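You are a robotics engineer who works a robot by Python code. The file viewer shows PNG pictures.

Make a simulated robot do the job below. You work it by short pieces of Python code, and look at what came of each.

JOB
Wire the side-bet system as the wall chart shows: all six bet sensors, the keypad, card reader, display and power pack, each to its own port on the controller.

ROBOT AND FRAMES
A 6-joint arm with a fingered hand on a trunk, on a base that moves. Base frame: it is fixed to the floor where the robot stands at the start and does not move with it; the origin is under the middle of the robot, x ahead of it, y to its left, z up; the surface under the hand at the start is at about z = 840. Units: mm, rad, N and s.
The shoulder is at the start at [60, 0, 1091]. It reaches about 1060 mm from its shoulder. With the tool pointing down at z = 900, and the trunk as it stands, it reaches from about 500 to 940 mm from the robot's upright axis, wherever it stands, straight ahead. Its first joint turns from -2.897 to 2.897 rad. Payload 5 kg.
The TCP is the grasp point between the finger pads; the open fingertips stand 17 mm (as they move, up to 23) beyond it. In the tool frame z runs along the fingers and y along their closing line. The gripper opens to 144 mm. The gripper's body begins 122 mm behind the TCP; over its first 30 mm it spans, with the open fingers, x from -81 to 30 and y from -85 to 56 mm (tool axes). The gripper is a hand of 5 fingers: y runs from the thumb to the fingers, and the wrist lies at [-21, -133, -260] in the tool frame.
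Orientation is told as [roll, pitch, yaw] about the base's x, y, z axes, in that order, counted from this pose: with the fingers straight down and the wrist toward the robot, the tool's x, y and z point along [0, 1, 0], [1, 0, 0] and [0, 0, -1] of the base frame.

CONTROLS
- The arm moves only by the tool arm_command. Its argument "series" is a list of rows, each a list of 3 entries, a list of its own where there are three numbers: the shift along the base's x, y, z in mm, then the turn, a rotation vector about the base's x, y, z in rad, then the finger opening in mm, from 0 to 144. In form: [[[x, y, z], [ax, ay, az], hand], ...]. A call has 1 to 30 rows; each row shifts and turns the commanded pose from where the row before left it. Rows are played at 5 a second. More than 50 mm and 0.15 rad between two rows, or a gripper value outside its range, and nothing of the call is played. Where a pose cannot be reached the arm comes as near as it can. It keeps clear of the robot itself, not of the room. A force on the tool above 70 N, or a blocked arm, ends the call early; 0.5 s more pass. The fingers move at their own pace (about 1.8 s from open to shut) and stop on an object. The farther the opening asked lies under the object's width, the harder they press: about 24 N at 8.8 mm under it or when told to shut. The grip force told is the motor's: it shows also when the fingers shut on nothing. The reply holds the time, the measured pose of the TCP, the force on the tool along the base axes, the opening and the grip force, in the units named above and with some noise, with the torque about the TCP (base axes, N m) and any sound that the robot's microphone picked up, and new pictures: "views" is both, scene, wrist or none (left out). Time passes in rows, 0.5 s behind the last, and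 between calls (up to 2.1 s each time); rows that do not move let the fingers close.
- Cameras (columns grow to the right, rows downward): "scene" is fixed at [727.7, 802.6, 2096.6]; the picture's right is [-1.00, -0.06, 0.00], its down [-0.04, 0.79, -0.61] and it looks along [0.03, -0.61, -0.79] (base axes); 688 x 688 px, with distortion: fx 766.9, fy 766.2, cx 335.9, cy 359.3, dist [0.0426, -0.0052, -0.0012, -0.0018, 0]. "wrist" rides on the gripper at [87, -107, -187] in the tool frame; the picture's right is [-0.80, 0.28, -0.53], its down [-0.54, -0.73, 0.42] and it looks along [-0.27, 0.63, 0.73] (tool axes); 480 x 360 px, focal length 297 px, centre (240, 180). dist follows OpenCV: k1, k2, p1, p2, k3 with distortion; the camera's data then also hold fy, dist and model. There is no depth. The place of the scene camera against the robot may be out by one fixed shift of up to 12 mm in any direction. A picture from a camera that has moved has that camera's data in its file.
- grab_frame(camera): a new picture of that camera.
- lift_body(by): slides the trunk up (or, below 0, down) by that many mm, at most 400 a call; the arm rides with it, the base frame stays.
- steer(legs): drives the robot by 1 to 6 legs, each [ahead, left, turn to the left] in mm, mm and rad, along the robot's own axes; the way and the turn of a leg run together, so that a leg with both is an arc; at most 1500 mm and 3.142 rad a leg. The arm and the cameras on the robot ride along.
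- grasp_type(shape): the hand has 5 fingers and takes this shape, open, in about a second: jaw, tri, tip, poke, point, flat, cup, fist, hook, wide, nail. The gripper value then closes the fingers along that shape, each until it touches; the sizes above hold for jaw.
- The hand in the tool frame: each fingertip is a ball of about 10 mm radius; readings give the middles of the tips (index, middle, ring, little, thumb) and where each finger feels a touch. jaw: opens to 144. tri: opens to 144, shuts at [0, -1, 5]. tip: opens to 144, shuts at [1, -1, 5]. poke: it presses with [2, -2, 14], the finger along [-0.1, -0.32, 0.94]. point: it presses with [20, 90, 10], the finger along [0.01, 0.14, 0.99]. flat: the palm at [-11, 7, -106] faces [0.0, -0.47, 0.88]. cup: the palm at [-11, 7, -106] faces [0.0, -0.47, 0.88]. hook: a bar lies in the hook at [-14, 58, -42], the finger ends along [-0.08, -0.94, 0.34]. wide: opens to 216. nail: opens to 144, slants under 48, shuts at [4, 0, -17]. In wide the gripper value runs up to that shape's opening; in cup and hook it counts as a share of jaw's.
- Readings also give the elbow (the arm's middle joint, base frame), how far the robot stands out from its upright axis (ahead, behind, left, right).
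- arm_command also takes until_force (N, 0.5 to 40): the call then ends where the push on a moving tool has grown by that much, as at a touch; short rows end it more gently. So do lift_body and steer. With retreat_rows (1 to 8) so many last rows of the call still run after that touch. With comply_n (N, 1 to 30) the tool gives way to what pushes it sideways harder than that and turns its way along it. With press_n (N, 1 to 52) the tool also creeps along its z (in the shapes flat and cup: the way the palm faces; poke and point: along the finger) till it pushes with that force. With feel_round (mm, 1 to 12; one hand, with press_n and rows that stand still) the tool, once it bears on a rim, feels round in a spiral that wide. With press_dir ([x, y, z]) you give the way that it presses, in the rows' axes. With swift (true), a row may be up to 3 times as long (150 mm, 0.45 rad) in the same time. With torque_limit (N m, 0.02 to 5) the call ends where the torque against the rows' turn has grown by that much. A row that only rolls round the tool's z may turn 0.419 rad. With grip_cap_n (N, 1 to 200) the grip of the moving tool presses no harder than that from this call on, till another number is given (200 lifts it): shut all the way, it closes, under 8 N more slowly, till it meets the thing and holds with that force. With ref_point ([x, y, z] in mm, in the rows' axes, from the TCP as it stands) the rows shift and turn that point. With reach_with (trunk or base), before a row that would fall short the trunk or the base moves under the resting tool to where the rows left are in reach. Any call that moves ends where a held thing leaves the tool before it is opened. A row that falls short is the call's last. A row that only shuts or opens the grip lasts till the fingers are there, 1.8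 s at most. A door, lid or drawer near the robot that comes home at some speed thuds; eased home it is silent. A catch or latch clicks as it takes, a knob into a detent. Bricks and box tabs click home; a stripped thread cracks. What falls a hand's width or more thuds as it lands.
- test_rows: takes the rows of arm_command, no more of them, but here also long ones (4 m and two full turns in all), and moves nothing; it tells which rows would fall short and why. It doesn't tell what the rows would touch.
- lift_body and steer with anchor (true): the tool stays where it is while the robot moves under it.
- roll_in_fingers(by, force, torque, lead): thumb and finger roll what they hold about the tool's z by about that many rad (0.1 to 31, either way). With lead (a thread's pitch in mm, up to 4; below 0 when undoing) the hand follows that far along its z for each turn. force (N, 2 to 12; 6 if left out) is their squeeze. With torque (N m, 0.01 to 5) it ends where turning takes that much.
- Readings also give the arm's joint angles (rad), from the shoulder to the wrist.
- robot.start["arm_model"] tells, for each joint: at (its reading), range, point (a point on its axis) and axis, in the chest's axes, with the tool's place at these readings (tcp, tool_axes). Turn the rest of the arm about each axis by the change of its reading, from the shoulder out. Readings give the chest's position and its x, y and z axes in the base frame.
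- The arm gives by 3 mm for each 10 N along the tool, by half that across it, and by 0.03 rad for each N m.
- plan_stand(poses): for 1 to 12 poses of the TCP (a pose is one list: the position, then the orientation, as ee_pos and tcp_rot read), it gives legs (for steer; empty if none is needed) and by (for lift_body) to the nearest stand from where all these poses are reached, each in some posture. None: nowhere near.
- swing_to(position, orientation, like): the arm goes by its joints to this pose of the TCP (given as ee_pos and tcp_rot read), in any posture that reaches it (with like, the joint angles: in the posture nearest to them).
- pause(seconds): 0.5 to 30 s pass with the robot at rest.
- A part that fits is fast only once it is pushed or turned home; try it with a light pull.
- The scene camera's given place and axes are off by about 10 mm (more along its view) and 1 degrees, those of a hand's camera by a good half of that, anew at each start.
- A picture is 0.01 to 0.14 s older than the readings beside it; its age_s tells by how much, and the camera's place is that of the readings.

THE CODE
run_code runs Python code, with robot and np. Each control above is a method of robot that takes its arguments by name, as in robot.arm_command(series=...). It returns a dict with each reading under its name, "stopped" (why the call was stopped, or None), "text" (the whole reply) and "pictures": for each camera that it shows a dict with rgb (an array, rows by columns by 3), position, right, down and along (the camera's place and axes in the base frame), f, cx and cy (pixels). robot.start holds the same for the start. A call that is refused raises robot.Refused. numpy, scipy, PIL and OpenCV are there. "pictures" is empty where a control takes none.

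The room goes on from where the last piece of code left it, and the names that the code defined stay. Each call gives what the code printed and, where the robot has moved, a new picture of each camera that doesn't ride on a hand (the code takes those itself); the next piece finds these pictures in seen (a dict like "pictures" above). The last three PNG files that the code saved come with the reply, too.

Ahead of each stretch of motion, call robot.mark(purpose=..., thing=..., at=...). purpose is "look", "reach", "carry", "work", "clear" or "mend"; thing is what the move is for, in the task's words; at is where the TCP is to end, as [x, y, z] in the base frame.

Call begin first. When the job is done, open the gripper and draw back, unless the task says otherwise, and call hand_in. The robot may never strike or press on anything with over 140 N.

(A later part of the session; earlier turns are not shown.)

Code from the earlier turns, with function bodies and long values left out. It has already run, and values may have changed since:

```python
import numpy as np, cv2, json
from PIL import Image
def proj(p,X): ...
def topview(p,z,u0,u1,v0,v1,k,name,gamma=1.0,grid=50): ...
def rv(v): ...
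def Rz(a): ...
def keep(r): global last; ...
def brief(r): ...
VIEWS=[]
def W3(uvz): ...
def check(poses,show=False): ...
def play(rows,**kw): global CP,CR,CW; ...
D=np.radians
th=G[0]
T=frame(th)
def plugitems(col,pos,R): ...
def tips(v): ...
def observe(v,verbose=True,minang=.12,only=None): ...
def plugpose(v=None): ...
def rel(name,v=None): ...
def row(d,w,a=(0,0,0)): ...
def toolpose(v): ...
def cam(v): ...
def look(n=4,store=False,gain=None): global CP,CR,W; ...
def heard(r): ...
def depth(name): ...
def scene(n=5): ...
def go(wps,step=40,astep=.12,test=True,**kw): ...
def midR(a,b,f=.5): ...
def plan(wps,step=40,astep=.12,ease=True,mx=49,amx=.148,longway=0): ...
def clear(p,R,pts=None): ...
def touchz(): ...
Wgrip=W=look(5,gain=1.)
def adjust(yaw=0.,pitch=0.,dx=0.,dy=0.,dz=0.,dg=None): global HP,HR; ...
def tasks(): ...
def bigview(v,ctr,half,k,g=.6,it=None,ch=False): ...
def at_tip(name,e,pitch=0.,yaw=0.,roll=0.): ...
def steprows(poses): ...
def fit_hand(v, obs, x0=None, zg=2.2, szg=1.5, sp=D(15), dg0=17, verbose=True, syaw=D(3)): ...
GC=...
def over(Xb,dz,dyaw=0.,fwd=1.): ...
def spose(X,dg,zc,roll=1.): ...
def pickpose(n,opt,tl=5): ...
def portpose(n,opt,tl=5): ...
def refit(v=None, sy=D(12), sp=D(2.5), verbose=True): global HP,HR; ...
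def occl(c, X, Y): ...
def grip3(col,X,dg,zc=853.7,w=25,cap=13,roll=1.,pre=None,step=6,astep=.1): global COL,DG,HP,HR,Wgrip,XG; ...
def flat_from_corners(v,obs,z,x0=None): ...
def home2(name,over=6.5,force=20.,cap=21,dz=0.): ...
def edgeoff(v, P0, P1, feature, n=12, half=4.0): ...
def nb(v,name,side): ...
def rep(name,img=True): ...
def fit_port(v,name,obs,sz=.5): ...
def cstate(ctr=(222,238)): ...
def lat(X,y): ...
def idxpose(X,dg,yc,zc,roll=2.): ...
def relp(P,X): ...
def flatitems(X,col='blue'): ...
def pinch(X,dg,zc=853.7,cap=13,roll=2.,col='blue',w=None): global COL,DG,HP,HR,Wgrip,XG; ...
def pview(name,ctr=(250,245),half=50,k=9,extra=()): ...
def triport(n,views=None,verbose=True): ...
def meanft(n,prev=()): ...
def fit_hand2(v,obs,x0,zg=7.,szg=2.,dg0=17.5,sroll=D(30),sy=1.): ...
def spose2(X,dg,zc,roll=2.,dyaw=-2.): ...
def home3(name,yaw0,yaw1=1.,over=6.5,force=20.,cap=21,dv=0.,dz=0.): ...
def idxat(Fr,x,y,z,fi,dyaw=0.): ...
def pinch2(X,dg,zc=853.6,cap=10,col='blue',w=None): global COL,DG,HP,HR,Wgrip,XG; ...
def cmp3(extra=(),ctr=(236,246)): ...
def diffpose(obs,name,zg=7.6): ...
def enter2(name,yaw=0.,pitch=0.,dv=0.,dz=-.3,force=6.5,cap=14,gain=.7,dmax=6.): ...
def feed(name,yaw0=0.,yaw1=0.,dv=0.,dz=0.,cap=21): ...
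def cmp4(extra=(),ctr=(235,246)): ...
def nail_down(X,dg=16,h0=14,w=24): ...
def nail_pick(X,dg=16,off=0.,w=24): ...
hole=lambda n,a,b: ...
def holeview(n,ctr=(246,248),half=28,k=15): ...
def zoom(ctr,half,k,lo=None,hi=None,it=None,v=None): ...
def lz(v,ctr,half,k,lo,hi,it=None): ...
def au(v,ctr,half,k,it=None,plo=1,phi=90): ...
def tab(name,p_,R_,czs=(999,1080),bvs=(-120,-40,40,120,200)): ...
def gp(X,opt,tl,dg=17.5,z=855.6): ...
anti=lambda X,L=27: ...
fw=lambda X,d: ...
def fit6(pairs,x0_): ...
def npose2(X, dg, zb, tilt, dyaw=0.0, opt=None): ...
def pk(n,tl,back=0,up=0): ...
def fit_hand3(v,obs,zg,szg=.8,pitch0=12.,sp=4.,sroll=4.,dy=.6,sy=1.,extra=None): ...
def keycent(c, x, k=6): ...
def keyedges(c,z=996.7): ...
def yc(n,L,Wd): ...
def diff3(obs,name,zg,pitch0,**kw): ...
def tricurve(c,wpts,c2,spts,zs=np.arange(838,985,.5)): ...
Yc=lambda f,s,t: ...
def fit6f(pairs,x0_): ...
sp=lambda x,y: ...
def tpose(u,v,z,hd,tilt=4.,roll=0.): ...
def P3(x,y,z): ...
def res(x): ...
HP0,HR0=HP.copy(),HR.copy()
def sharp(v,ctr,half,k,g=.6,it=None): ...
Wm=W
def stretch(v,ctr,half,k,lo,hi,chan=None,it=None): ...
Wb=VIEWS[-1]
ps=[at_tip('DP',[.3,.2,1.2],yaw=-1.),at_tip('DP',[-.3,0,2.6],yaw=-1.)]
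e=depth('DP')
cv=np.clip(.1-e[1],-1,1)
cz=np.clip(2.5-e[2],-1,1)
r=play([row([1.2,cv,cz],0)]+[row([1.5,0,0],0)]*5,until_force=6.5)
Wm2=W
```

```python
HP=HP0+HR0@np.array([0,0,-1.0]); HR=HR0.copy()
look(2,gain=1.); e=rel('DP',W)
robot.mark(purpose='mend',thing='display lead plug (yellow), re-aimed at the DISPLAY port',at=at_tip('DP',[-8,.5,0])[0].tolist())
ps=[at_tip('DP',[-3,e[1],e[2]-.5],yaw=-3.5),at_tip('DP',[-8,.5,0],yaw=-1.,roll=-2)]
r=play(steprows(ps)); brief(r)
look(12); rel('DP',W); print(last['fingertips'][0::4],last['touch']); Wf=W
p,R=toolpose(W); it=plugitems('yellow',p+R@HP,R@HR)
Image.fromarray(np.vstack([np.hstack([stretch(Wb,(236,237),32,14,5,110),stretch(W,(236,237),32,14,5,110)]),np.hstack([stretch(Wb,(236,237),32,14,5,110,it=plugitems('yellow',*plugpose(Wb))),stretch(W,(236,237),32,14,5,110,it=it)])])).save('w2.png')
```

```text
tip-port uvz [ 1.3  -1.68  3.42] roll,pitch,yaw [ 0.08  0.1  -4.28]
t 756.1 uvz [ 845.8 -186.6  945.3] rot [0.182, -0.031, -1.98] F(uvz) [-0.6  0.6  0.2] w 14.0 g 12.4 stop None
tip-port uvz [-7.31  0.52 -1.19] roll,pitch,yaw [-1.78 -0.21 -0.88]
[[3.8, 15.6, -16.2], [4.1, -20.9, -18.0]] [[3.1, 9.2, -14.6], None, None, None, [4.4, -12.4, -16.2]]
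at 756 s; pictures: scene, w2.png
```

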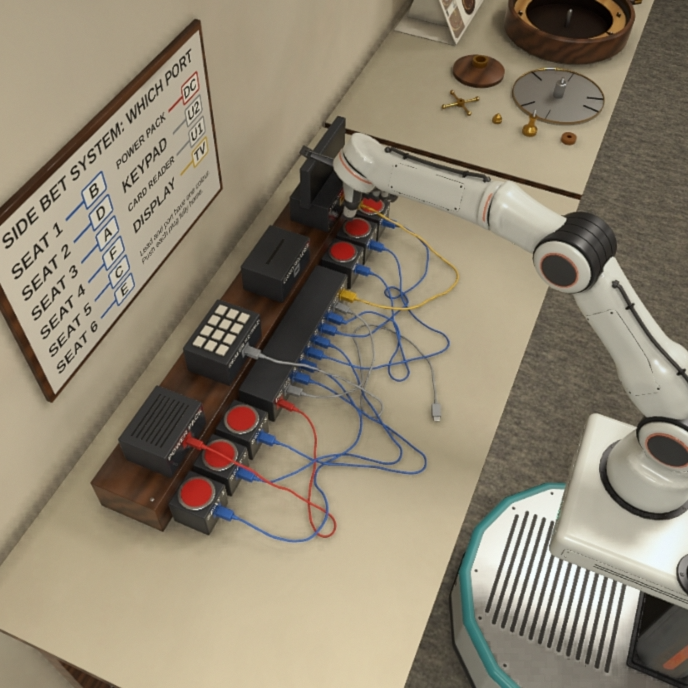

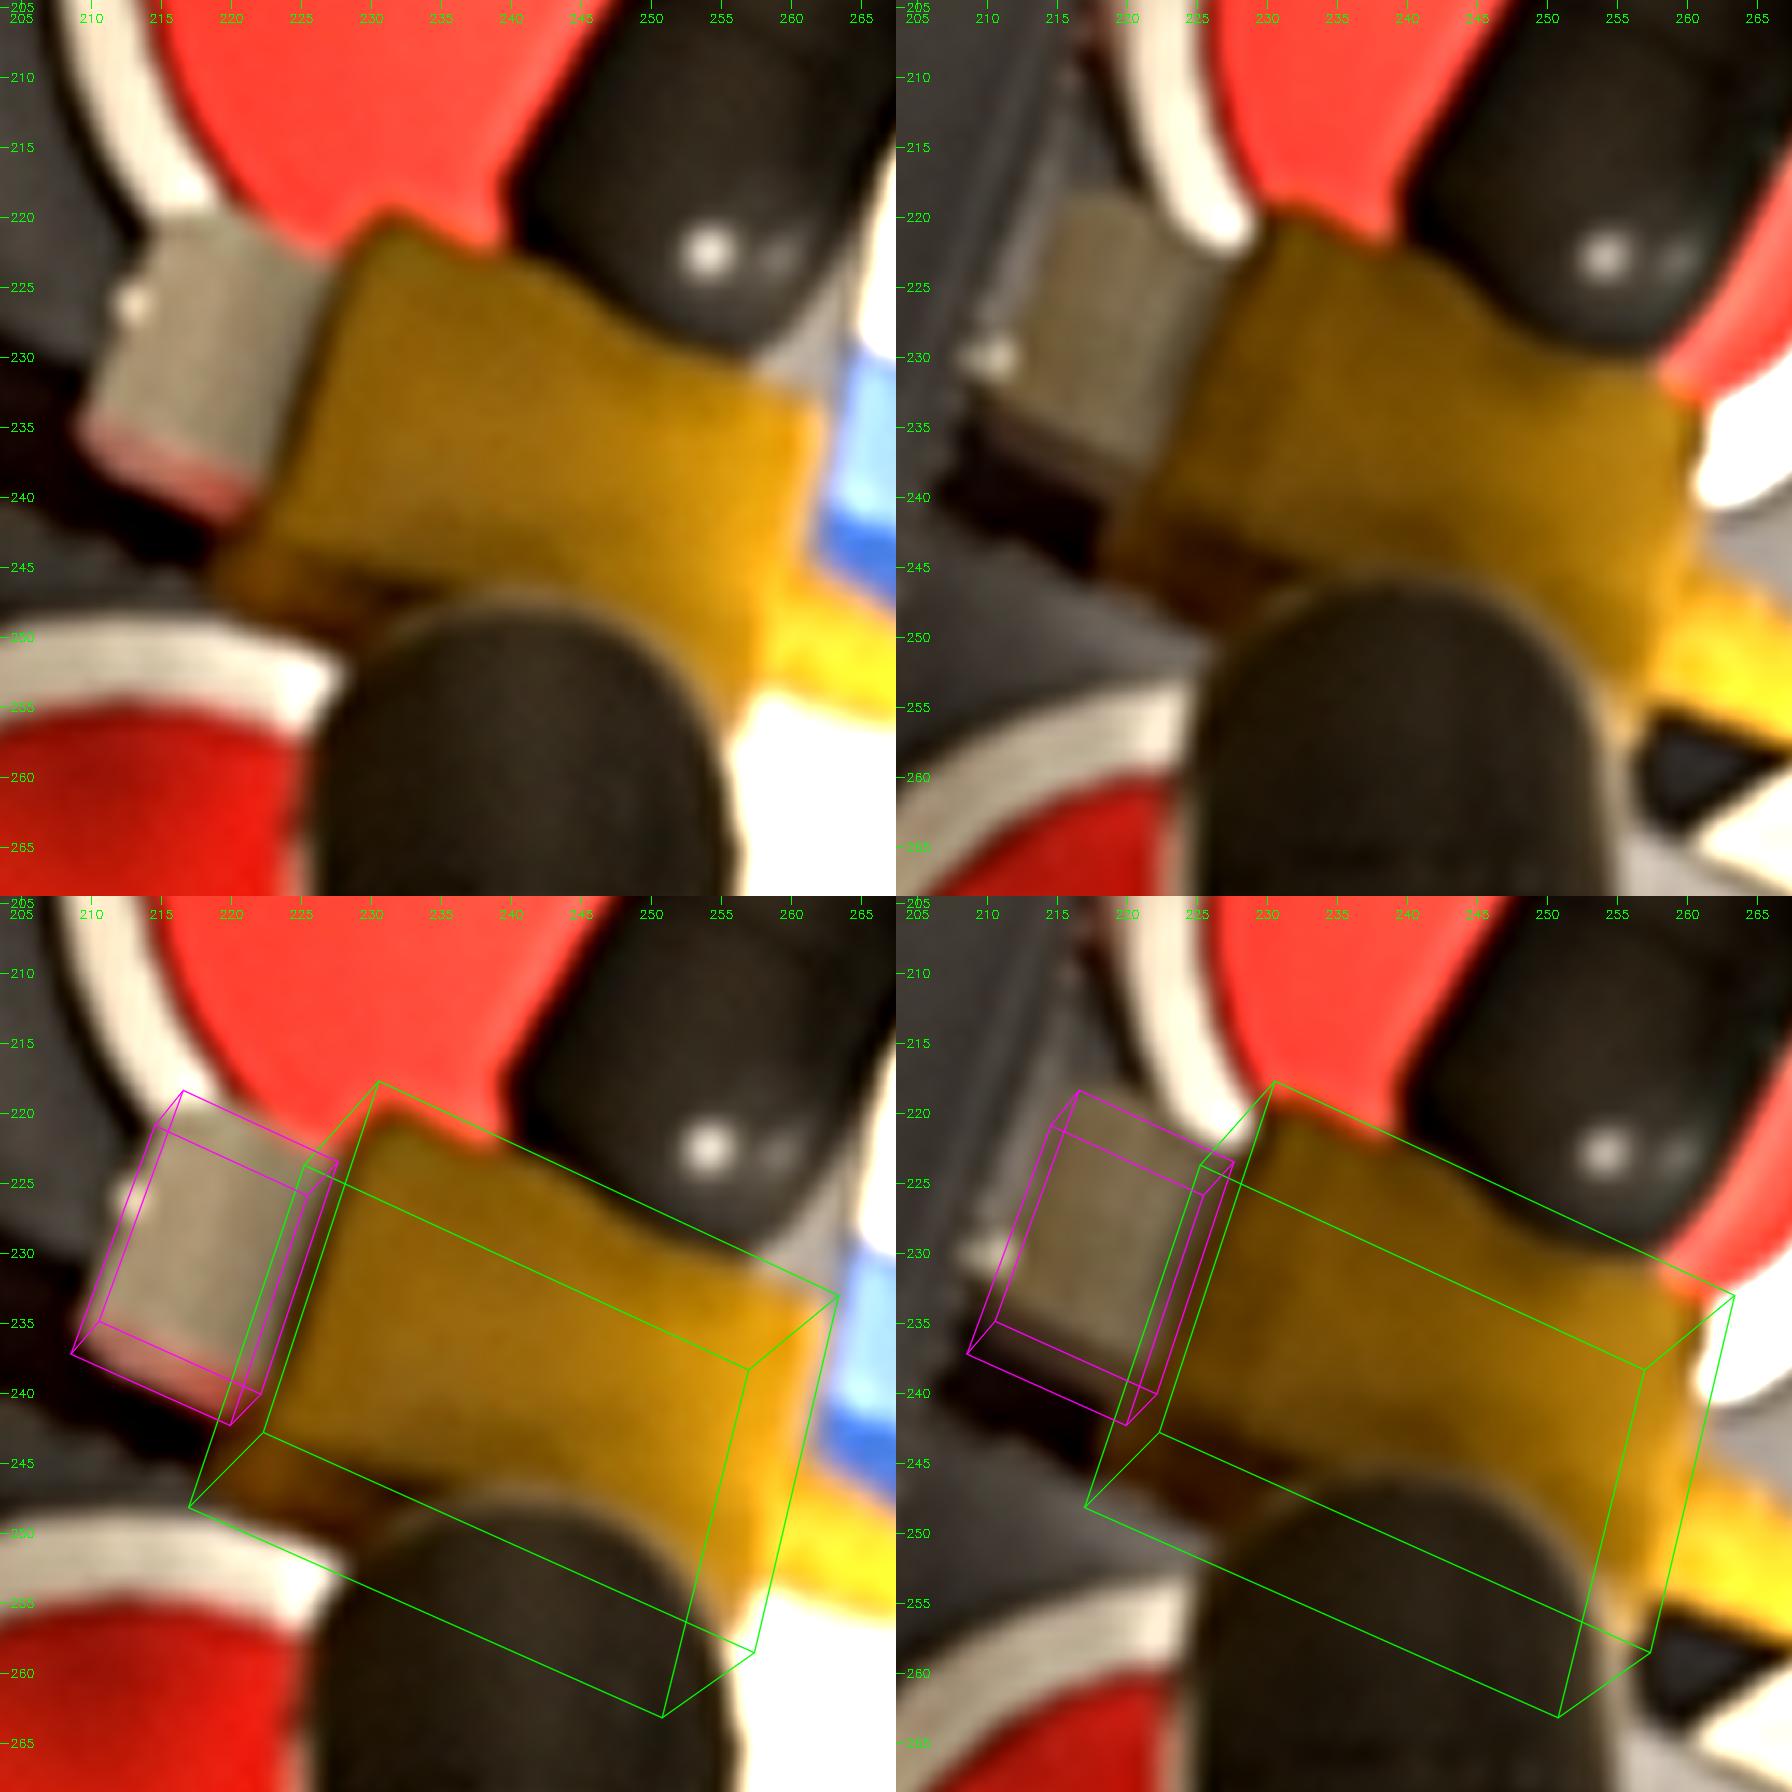

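```python
adjust(yaw=-2.8); HR=HR@rv([D(1.5),0,0]); look(2,gain=1.); rel('DP',W)
robot.mark(purpose='work',thing='push the yellow plug home in the DISPLAY port',at=at_tip('DP',[9,1,0])[0].tolist())
ps=[at_tip('DP',[-5,1.2,0],yaw=-.5),at_tip('DP',[-2.5,1.5,0],yaw=0.)]
r=play(steprows(ps)+[row([0,0,0],0)]); look(3); rel('DP',W)
e=depth('DP'); cv=np.clip(1.5-e[1],-1,1)*.7; cz=np.clip(0-e[2],-1,1)*.7
r=play([row([1.2,cv,cz],0)]+[row([1.5,0,0],0)]*6,until_force=7.5); brief(r)
Wm2=W; look(8); rel('DP',W); print(last['fingertips'][0::4],last['touch'],heard(r))
Image.fromarray(np.hstack([stretch(Wm2,(238,237),30,14,5,110),stretch(W,(238,237),30,14,5,110)])).save('w2.png')
```

```text
tip-port uvz [-7.36 -0.68 -1.15] roll,pitch,yaw [-0.27 -0.3  -3.68]
tip-port uvz [-2.12  2.09  0.51] roll,pitch,yaw [-0.22  0.12 -0.05]
t 759.5 uvz [ 858.  -188.9  947.9] rot [0.178, -0.033, -1.917] F(uvz) [-2.5 -1.1  0.5] w 14.0 g 23.8 stop stopped in row 7: the force on the tool changed by as much as was asked; the commanded pose now lies on the row's line, as far along as the tool got
tip-port uvz [4.27 0.22 0.66] roll,pitch,yaw [-0.24 -0.04 -0.08]
[[3.8, 15.6, -16.2], [3.1, -19.9, -17.3]] [[2.9, 8.9, -14.2], None, None, None, [3.0, -12.3, -14.6]] []
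at 760 s; pictures: scene, w2.png
```

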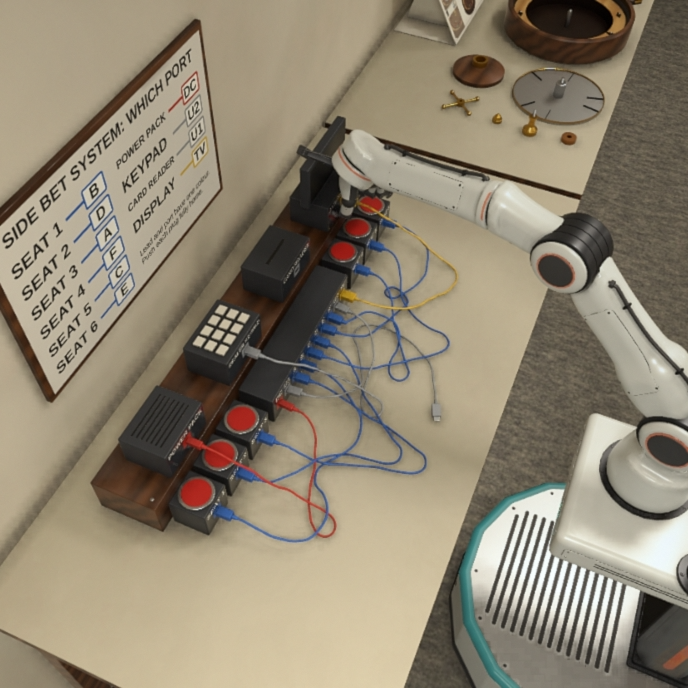

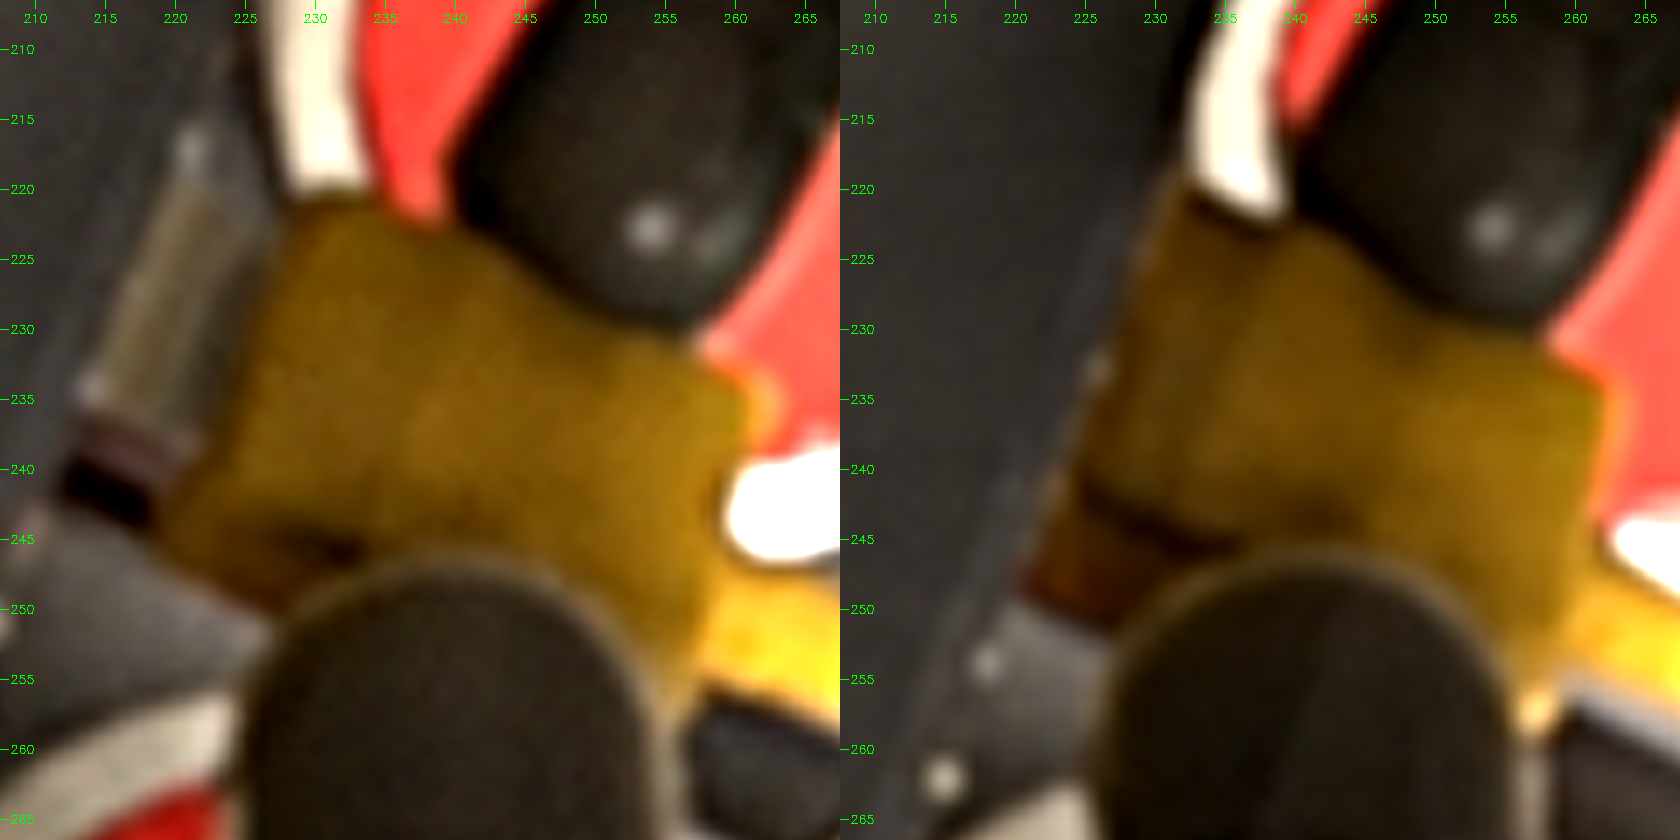

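```python
r,e=home3('DP',0.,0.,over=7,force=20,cap=40,dv=.4,dz=.5)
print(r['text'][:400])
look(8)
Image.fromarray(np.hstack([stretch(Wm2,(238,237),30,14,5,110),stretch(W,(238,237),30,14,5,110)])).save('w2.png')
```

```text
t 760.9 uvz [ 862.9 -187.3  948.1] rot [0.178, -0.034, -1.923] F(uvz) [-15.2  -2.9   1.9] w 14.0 g 24.5 stop None
depth [10.3  1.1  0.4] ['heard: snap'] [[3.8, 15.6, -16.2], [1.8, -20.2, -18.9]] [array([ 863.7, -196.4,  961.6]), array([ 862.4, -175.6,  962.9])]
time: 760.9
ee_pos: [743.9, -475.7, 948.1]
tcp_rot: [0.178, -0.034, -1.923]
wrist_force: [-15.3, 2.6, 1.9]
torque: [-0.03, -0.19, -0.07]
gripper_width: 14.0
grip_force: 24.5
shape: nail
fingertips: [[3.8, 15.6, -16.2], [-11.8, -2.7, -83.0], [-35.9, -5.8, -92.9], [-53.2, -8.0, -101.1], [1.8, -20.2, -18.9]]
touch: [[3.0, 9.9, -13.7], -, -, -, [2.1, -10.9, -15.8]]
joint angles: [0.265, 0.799, 0.0, 0.
at 761 s; pictures: scene, w2.png
```

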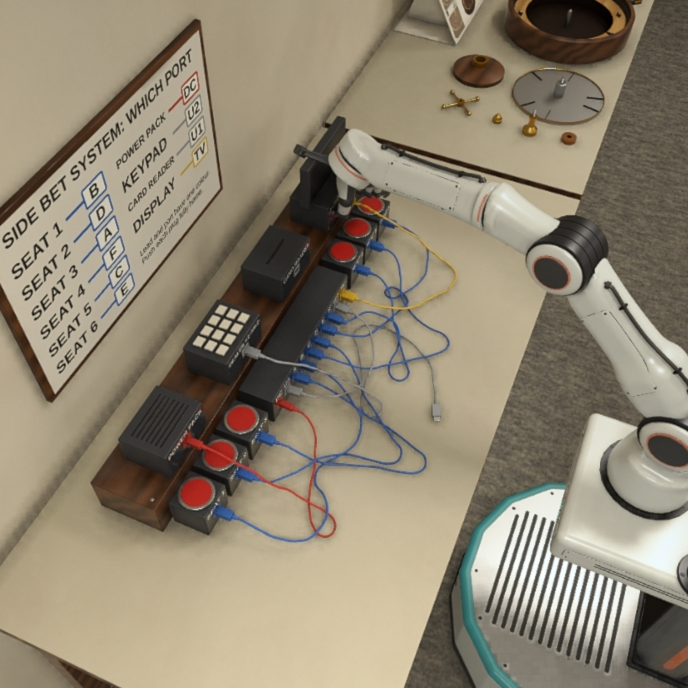

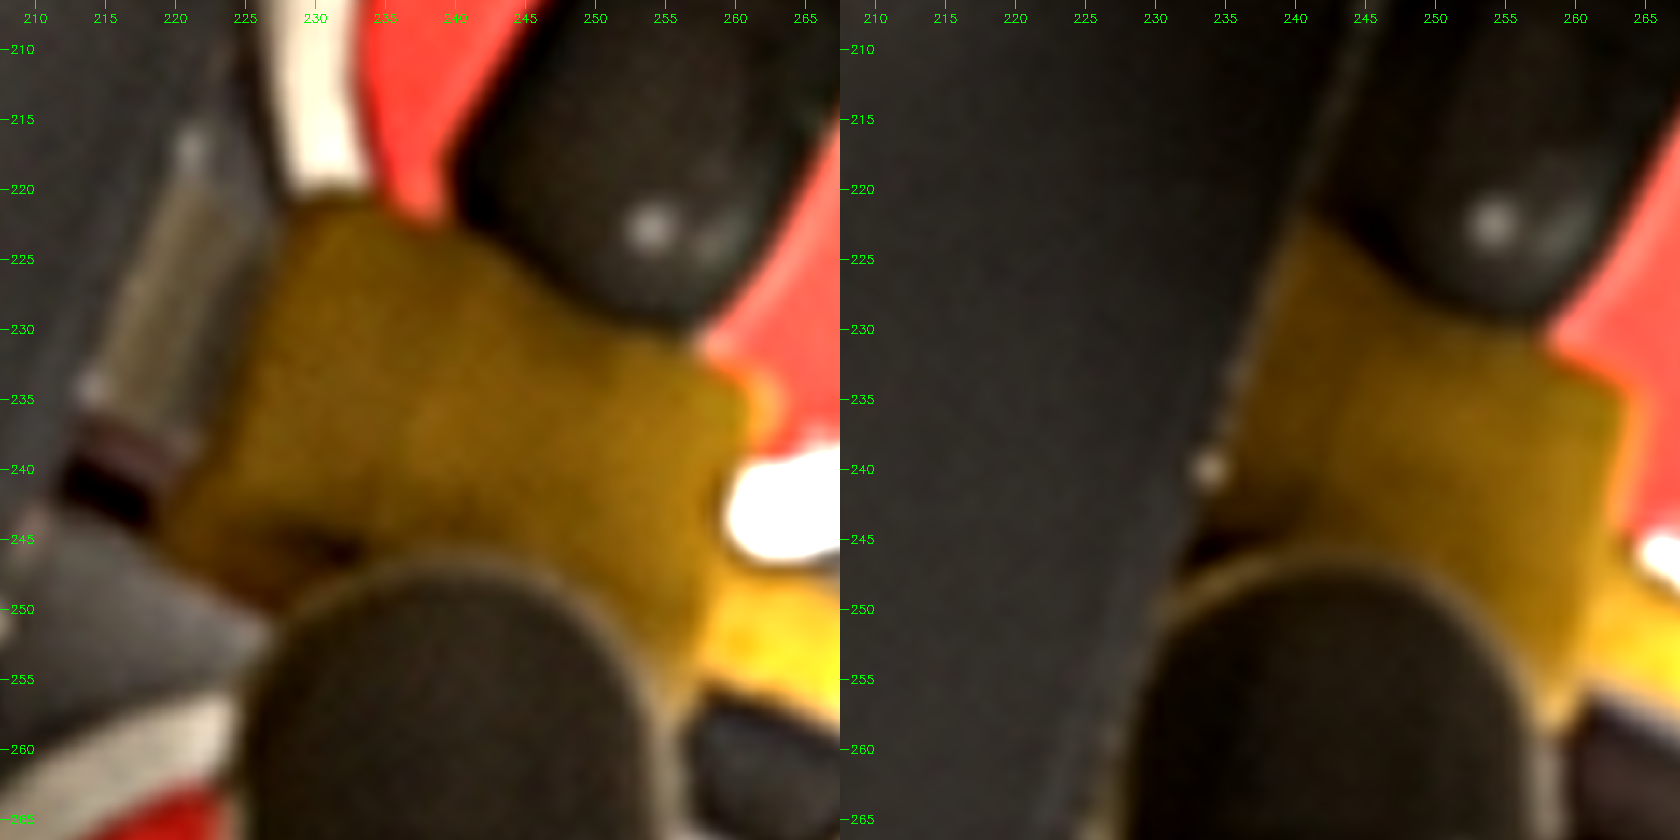

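```python
robot.mark(purpose='clear',thing='display lead plug (yellow)',at=(CP+T@np.array([-30,0,58])).tolist())
r=play([row([-5.5,-.5,0],0),row([0,0,0],36)]); brief(r); print(r['touch'] if 'touch' in r else None)
r=play([row([-1,0,8],36),row([-2,0,14],36),row([-14,0,22],36),row([-25,4,12],36)],until_force=5.); brief(r); print(heard(r))
SC=scene(8)
topview(SC,846,380,960,-420,480,1.6,'top.png');
topview(SC,848,480,600,110,230,8,'g.png',grid=10);
```

```text
t 762.7 uvz [ 861.9 -185.5  946.6] rot [0.174, -0.034, -1.916] F(uvz) [-0.1  0.8  0.3] w 37.3 g 0.0 stop None
None
t 766.3 uvz [ 818.8 -181.3 1001.4] rot [0.175, -0.026, -1.917] F(uvz) [0.8 0.8 0.4] w 37.3 g 0.1 stop None
[]
at 766 s; pictures: scene, top.png, g.png
```

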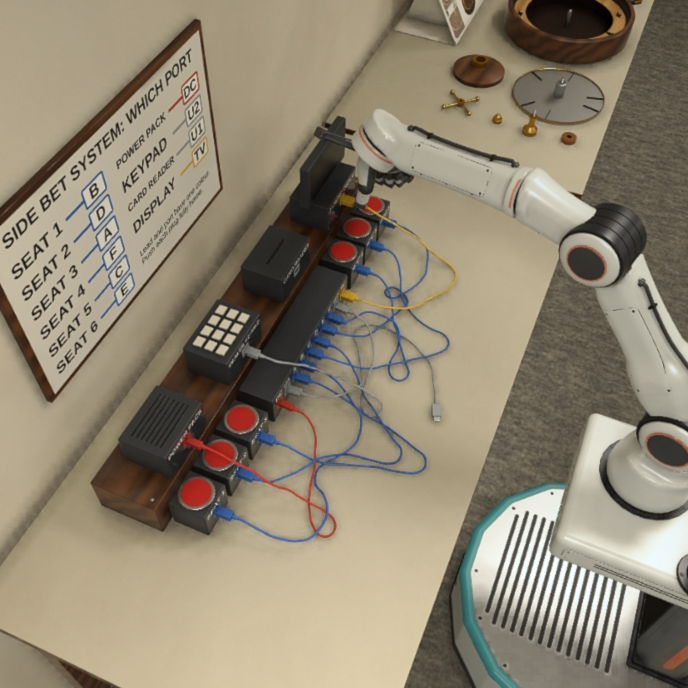

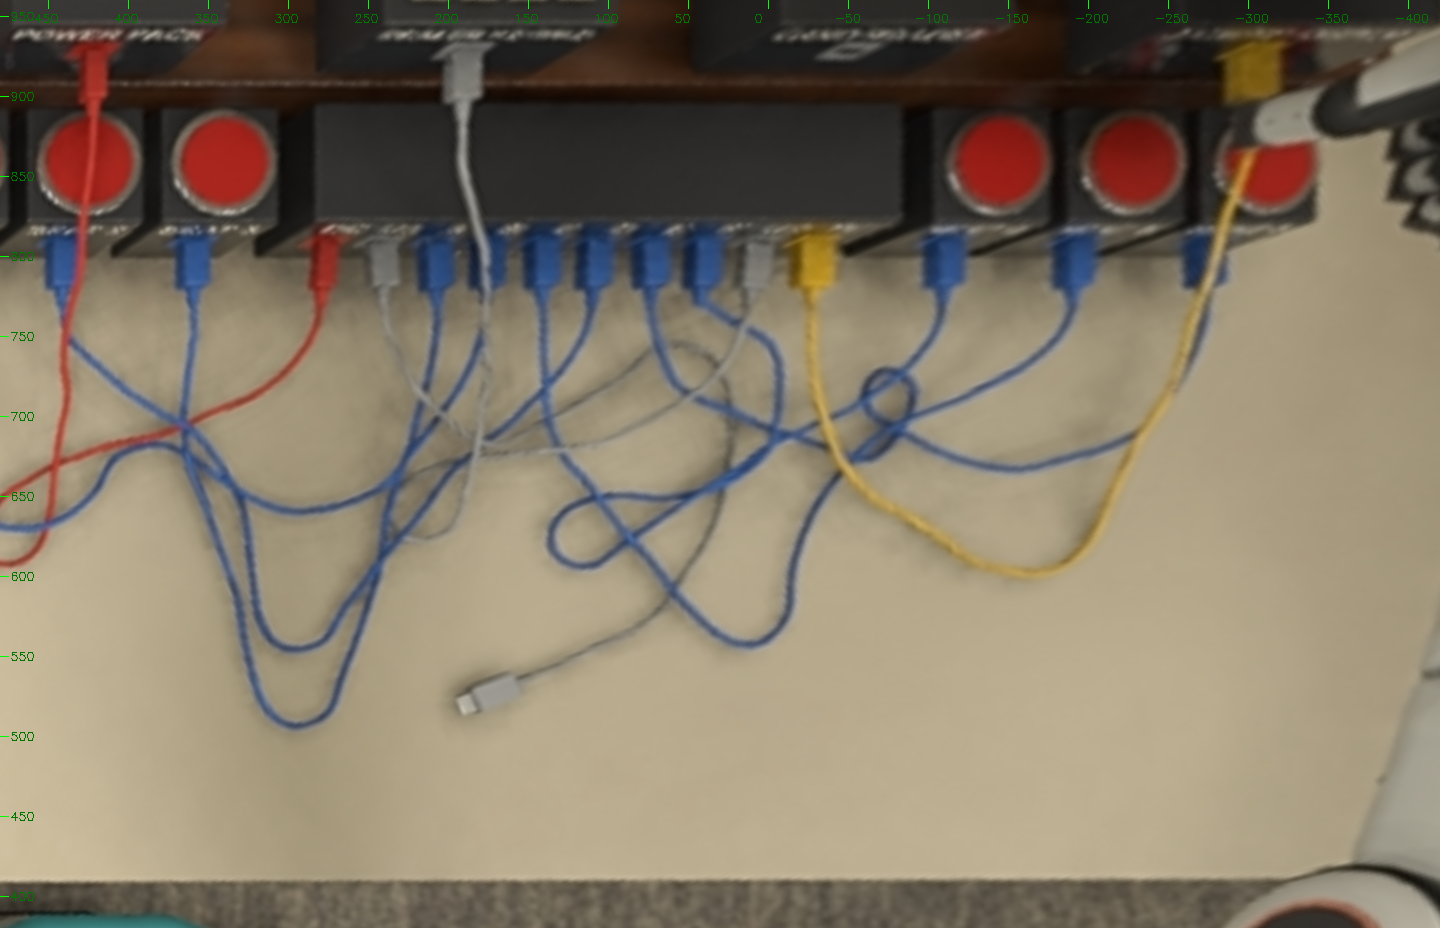

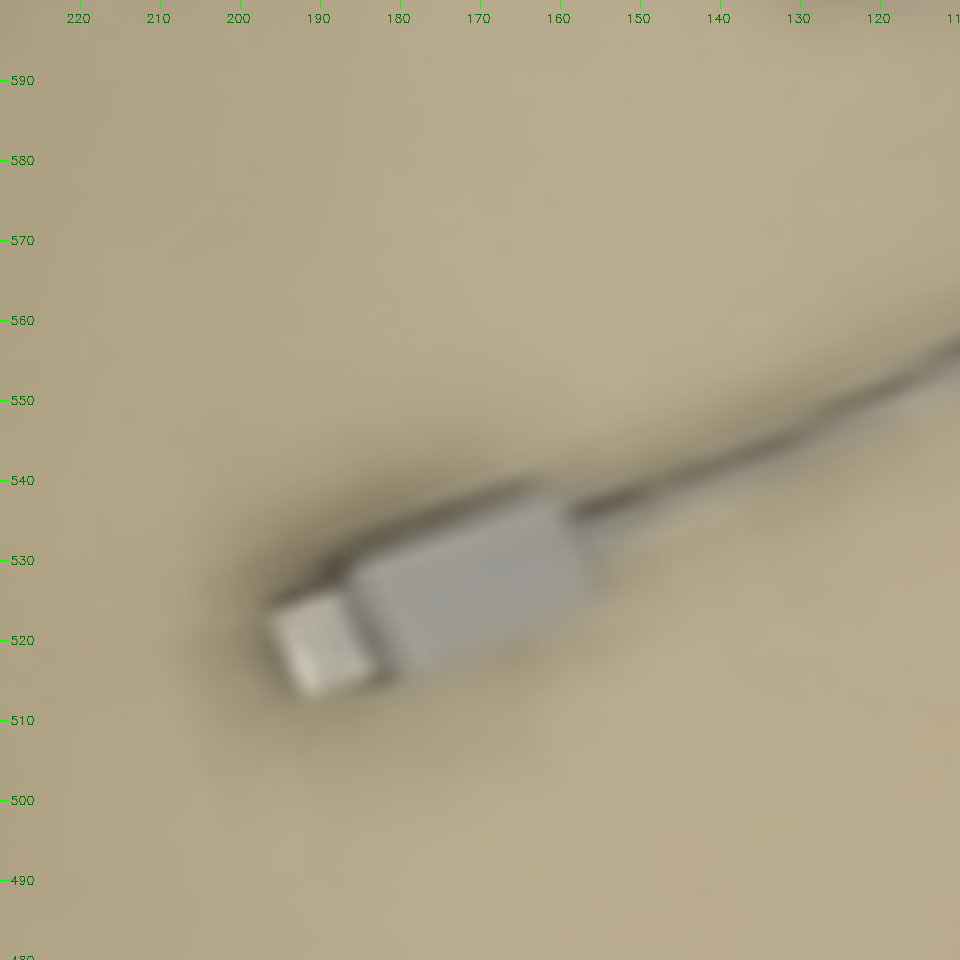

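```python
COL='grey'; OPT='A'
X=np.array([521.8,182.,D(112)])
p,R=npose2(X,17.5,880,11,0,'A'); look(2,gain=1.)
wps=[(W3([735,-120,1005]),midR(CR,R,.2),32),(W3([600,70,965]),midR(CR,R,.72),26),(p+np.array([0,0,25]),R,25),(p,R,25)]
rows,poses=plan(wps,42,.125); print(len(rows),check(poses), min(clear(*q)[0] for q in poses))
robot.mark(purpose='reach',thing='card reader lead plug (grey)',at=npose2(X,17.5,851,11,0,'A')[0].tolist())
r=go(wps,step=42,astep=.125)
look(8,store=True); observe(W); c=cam(W); tb=tips(W); print(tb@T)
im=(255*(np.clip(c['f32'],0,255)/255)**.8).astype(np.uint8)
Image.fromarray(cv2.resize(im,None,fx=3,fy=3,interpolation=cv2.INTER_CUBIC)).save('w.png')
ctr=proj(c,W3([X[0]+4,X[1]-9,846])); print(ctr)
Image.fromarray(np.hstack([sharp(W,ctr,36,13,.9),sharp(W,ctr,36,13,.9,flatitems(X,'grey'))])).save('w2.png')
```

```text
20 (np.float64(9.43477534394563e-05), np.float64(0.20936384848119993), array([ 0.276, -0.162,  0.   ,  2.453,  0.777,  0.739, -1.531])) 75.0
t 771.3 uvz [530.4 168.2 862.9] rot [0.189, 0.003, 0.033] F(uvz) [0.9 0.2 0.1] w 26.0 g 0.1 stop None

[[552.238 176.592 880.48 ]
 [507.619 157.848 882.289]]
[222.729 251.702]
at 771 s; pictures: scene, w.png, w2.png
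```

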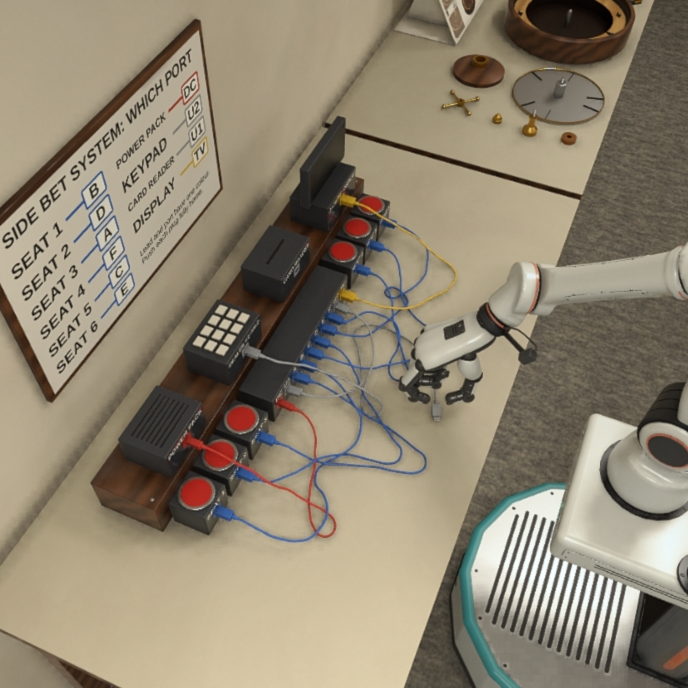

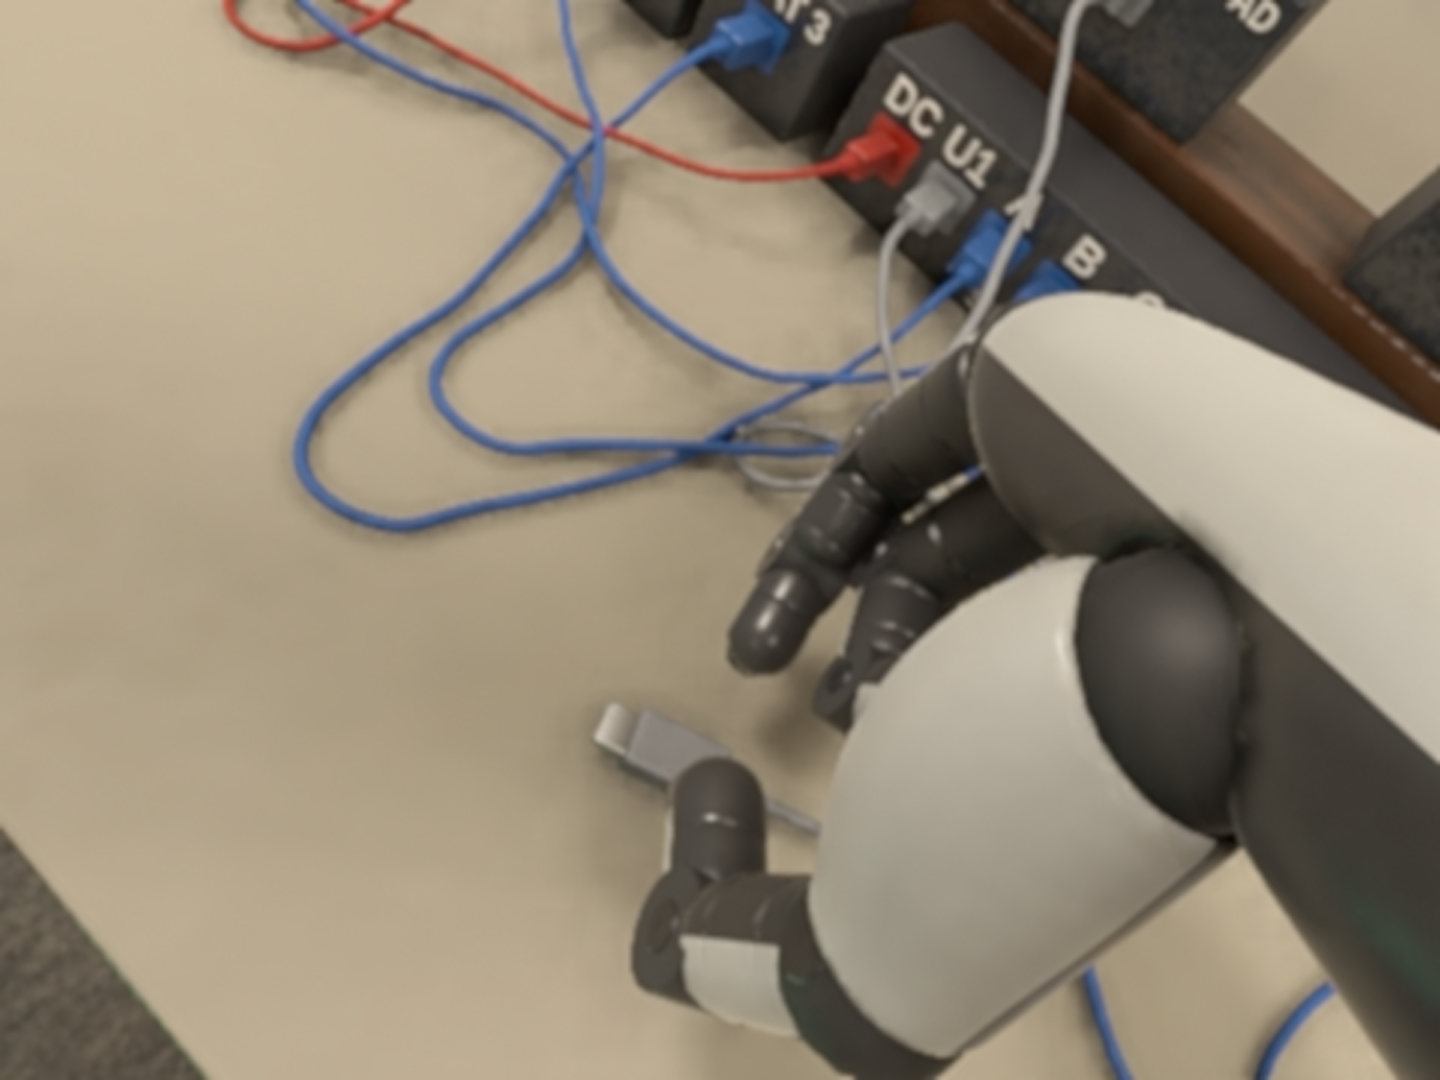

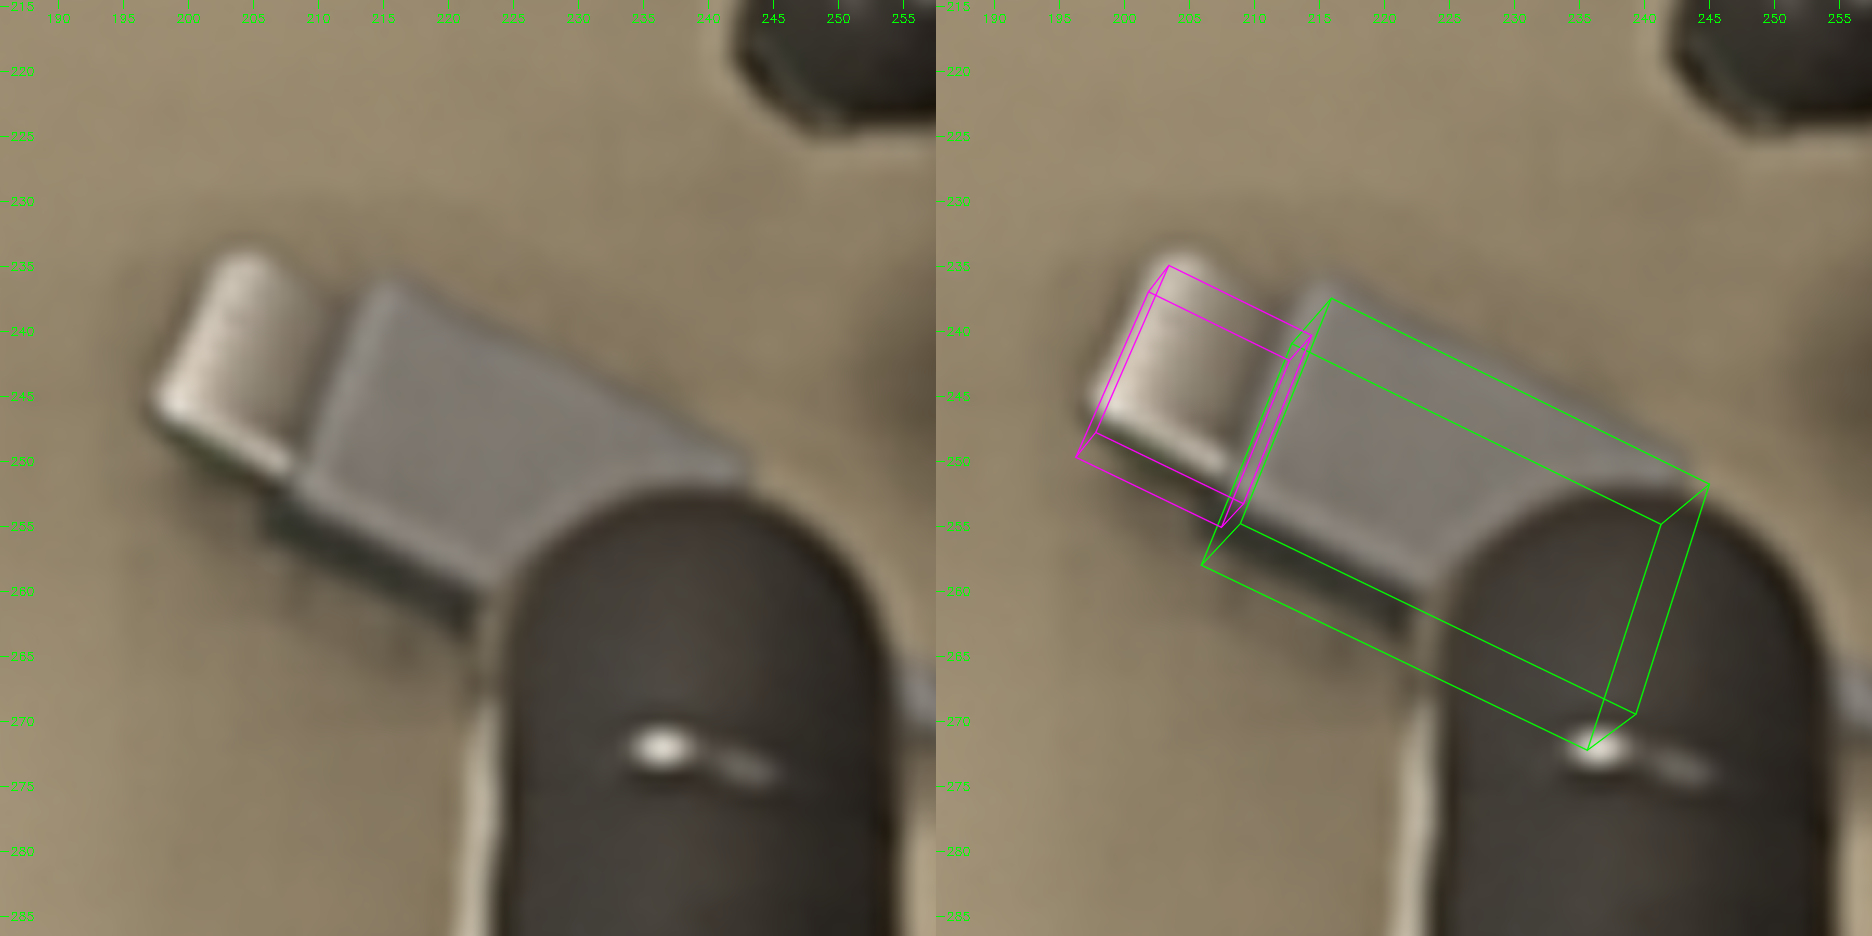

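```python
obs=[(GC['FF'],(215,235.8)),(GC['NF'],(207.7,252.7)),(GC['FR'],(244,249.6)),(GC['tF'],(203.3,233.2)),(GC['tN'],(197.3,246))]
X,rs=flat_from_corners(W,obs,844.,X); print(X[:2],np.degrees(X[2]),rs.round(1)); Rh=Rz(th+X[2])
look(2,gain=1.)
p,R=npose2(X,17.5,853.5,11,0,'A')
r=go([(p+np.array([0,0,12]),R,25),(p,R,25)],step=9,until_force=4.)
look(6); tb=tips(W); print(((tb-W3([X[0],X[1],844]))@Rh).round(1),touchz())
Image.fromarray(np.hstack([sharp(W,(236,236),38,12,.9),sharp(W,(236,236),38,12,.9,flatitems(X,'grey'))])).save('w2.png')
```

```text
[522.533 183.573] 112.42031624688333 [-0.1  0.   0.6 -0.3  0.   0.3 -0.6  0.2  0.  -0.2]
t 772.9 uvz [530.4 167.3 834.8] rot [0.199, -0.004, 0.033] F(uvz) [-0.  -0.4 -0.3] w 26.0 g 0.0 stop None
[[-18.8 -24.5   7.6]
 [-19.1  23.9   9.1]] []
at 773 s; pictures: scene, w2.png
```

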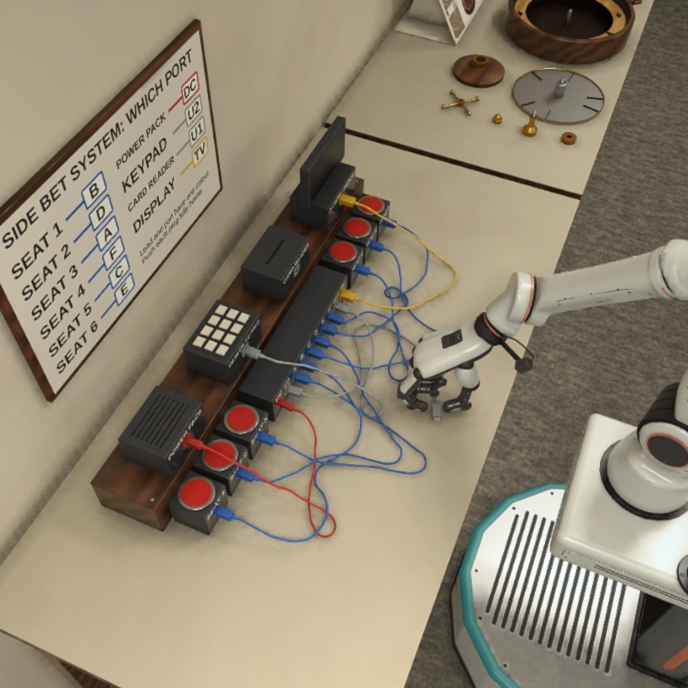

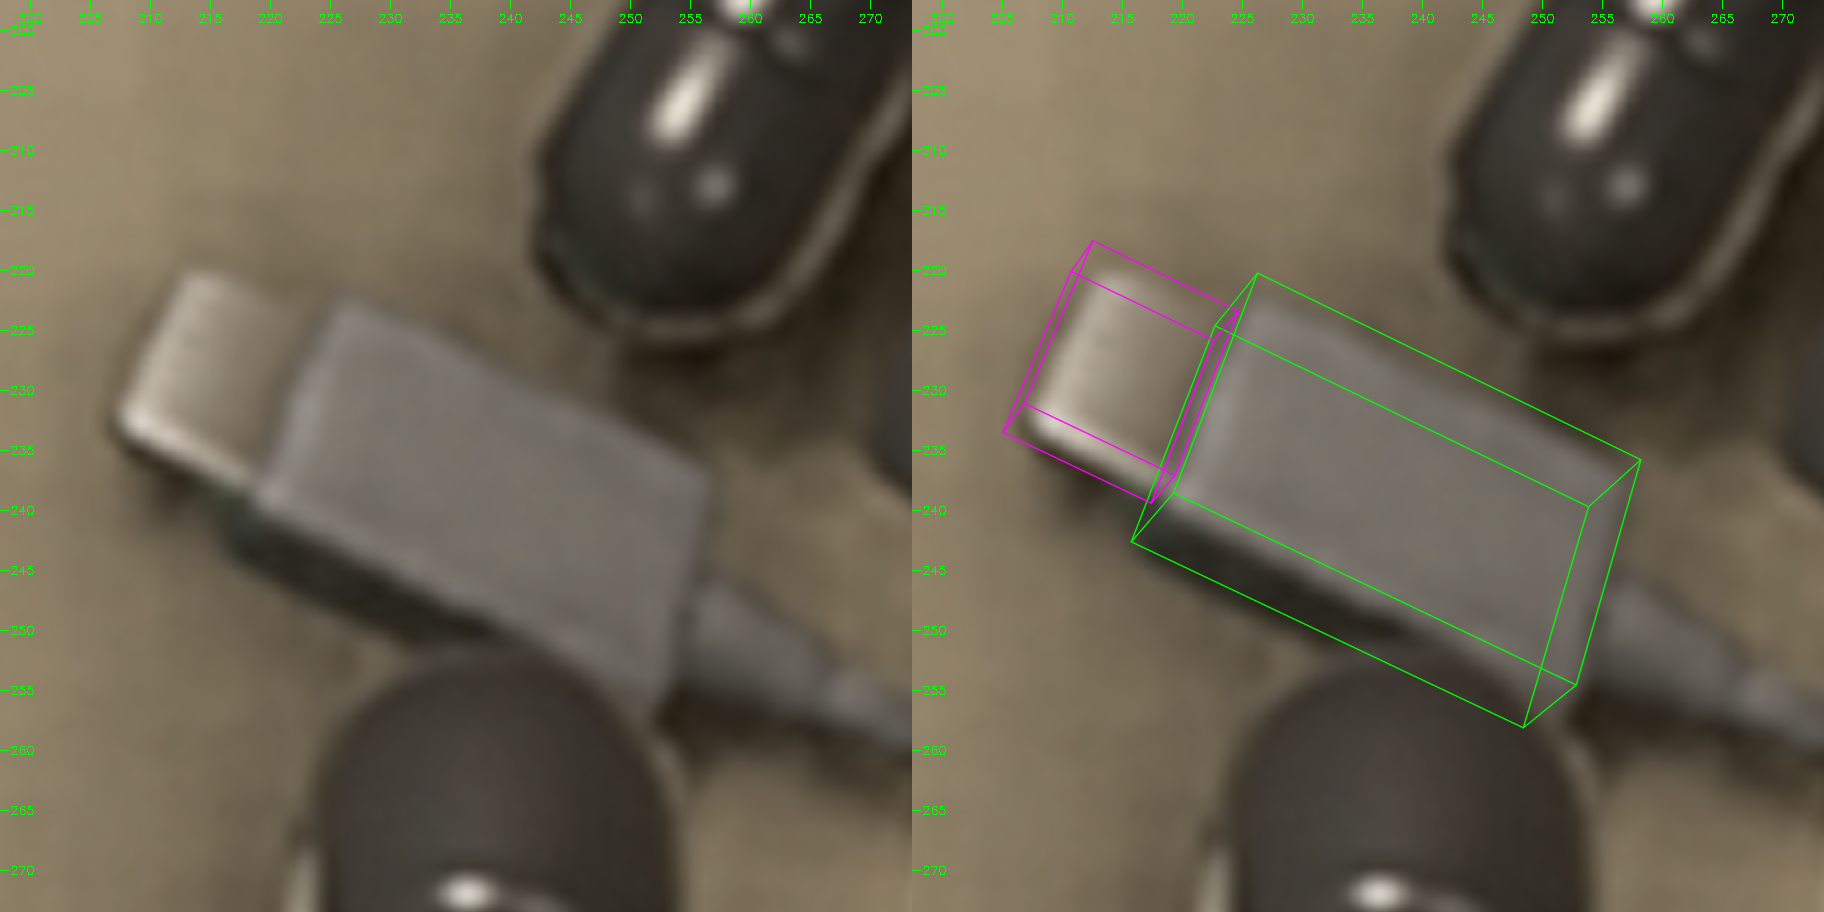

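```python
sh=(Rh@np.array([.8,1.1,0]))@T
r=play([row(sh+np.array([0,0,-1]),25),row([0,0,0],25),row([0,0,0],25)],press_n=3.); brief(r)
look(4); tb=tips(W); print(((tb-W3([X[0],X[1],844]))@Rh).round(1),touchz()); Wpre=W
r=play([row([0,0,0],0)],grip_cap_n=5,press_n=3.); brief(r)
look(8); tb=tips(W); print(((tb-W3([X[0],X[1],844]))@Rh).round(1),touchz(),last['fingertips'][0::4]); Wgrip=W
Image.fromarray(np.hstack([sharp(Wpre,(236,236),34,14,.9),sharp(W,(236,236),34,14,.9)])).save('w2.png')
```

```text
t 773.6 uvz [531.  167.8 834. ] rot [0.195, -0.01, 0.033] F(uvz) [ 0.2 -0.2  3.3] w 26.5 g 0.1 stop None
[[-17.4 -23.8   6.7]
 [-18.7  23.8   8.1]] [array([546.1, 169.3, 840.4]), array([516.2, 157.7, 840.7])]
t 774.4 uvz [530.7 168.3 833.6] rot [0.195, -0.008, 0.033] F(uvz) [0.9 0.5 3.2] w 16.5 g 2.6 stop None
[[-15.9 -17.5   6.1]
 [-18.3  18.3   8.1]] [array([538.5, 170.4, 843.4]), array([521.4, 161.6, 845.5])] [[4.8, 17.2, -15.6], [2.8, -18.6, -18.3]]
at 774 s; pictures: scene, w2.png
```

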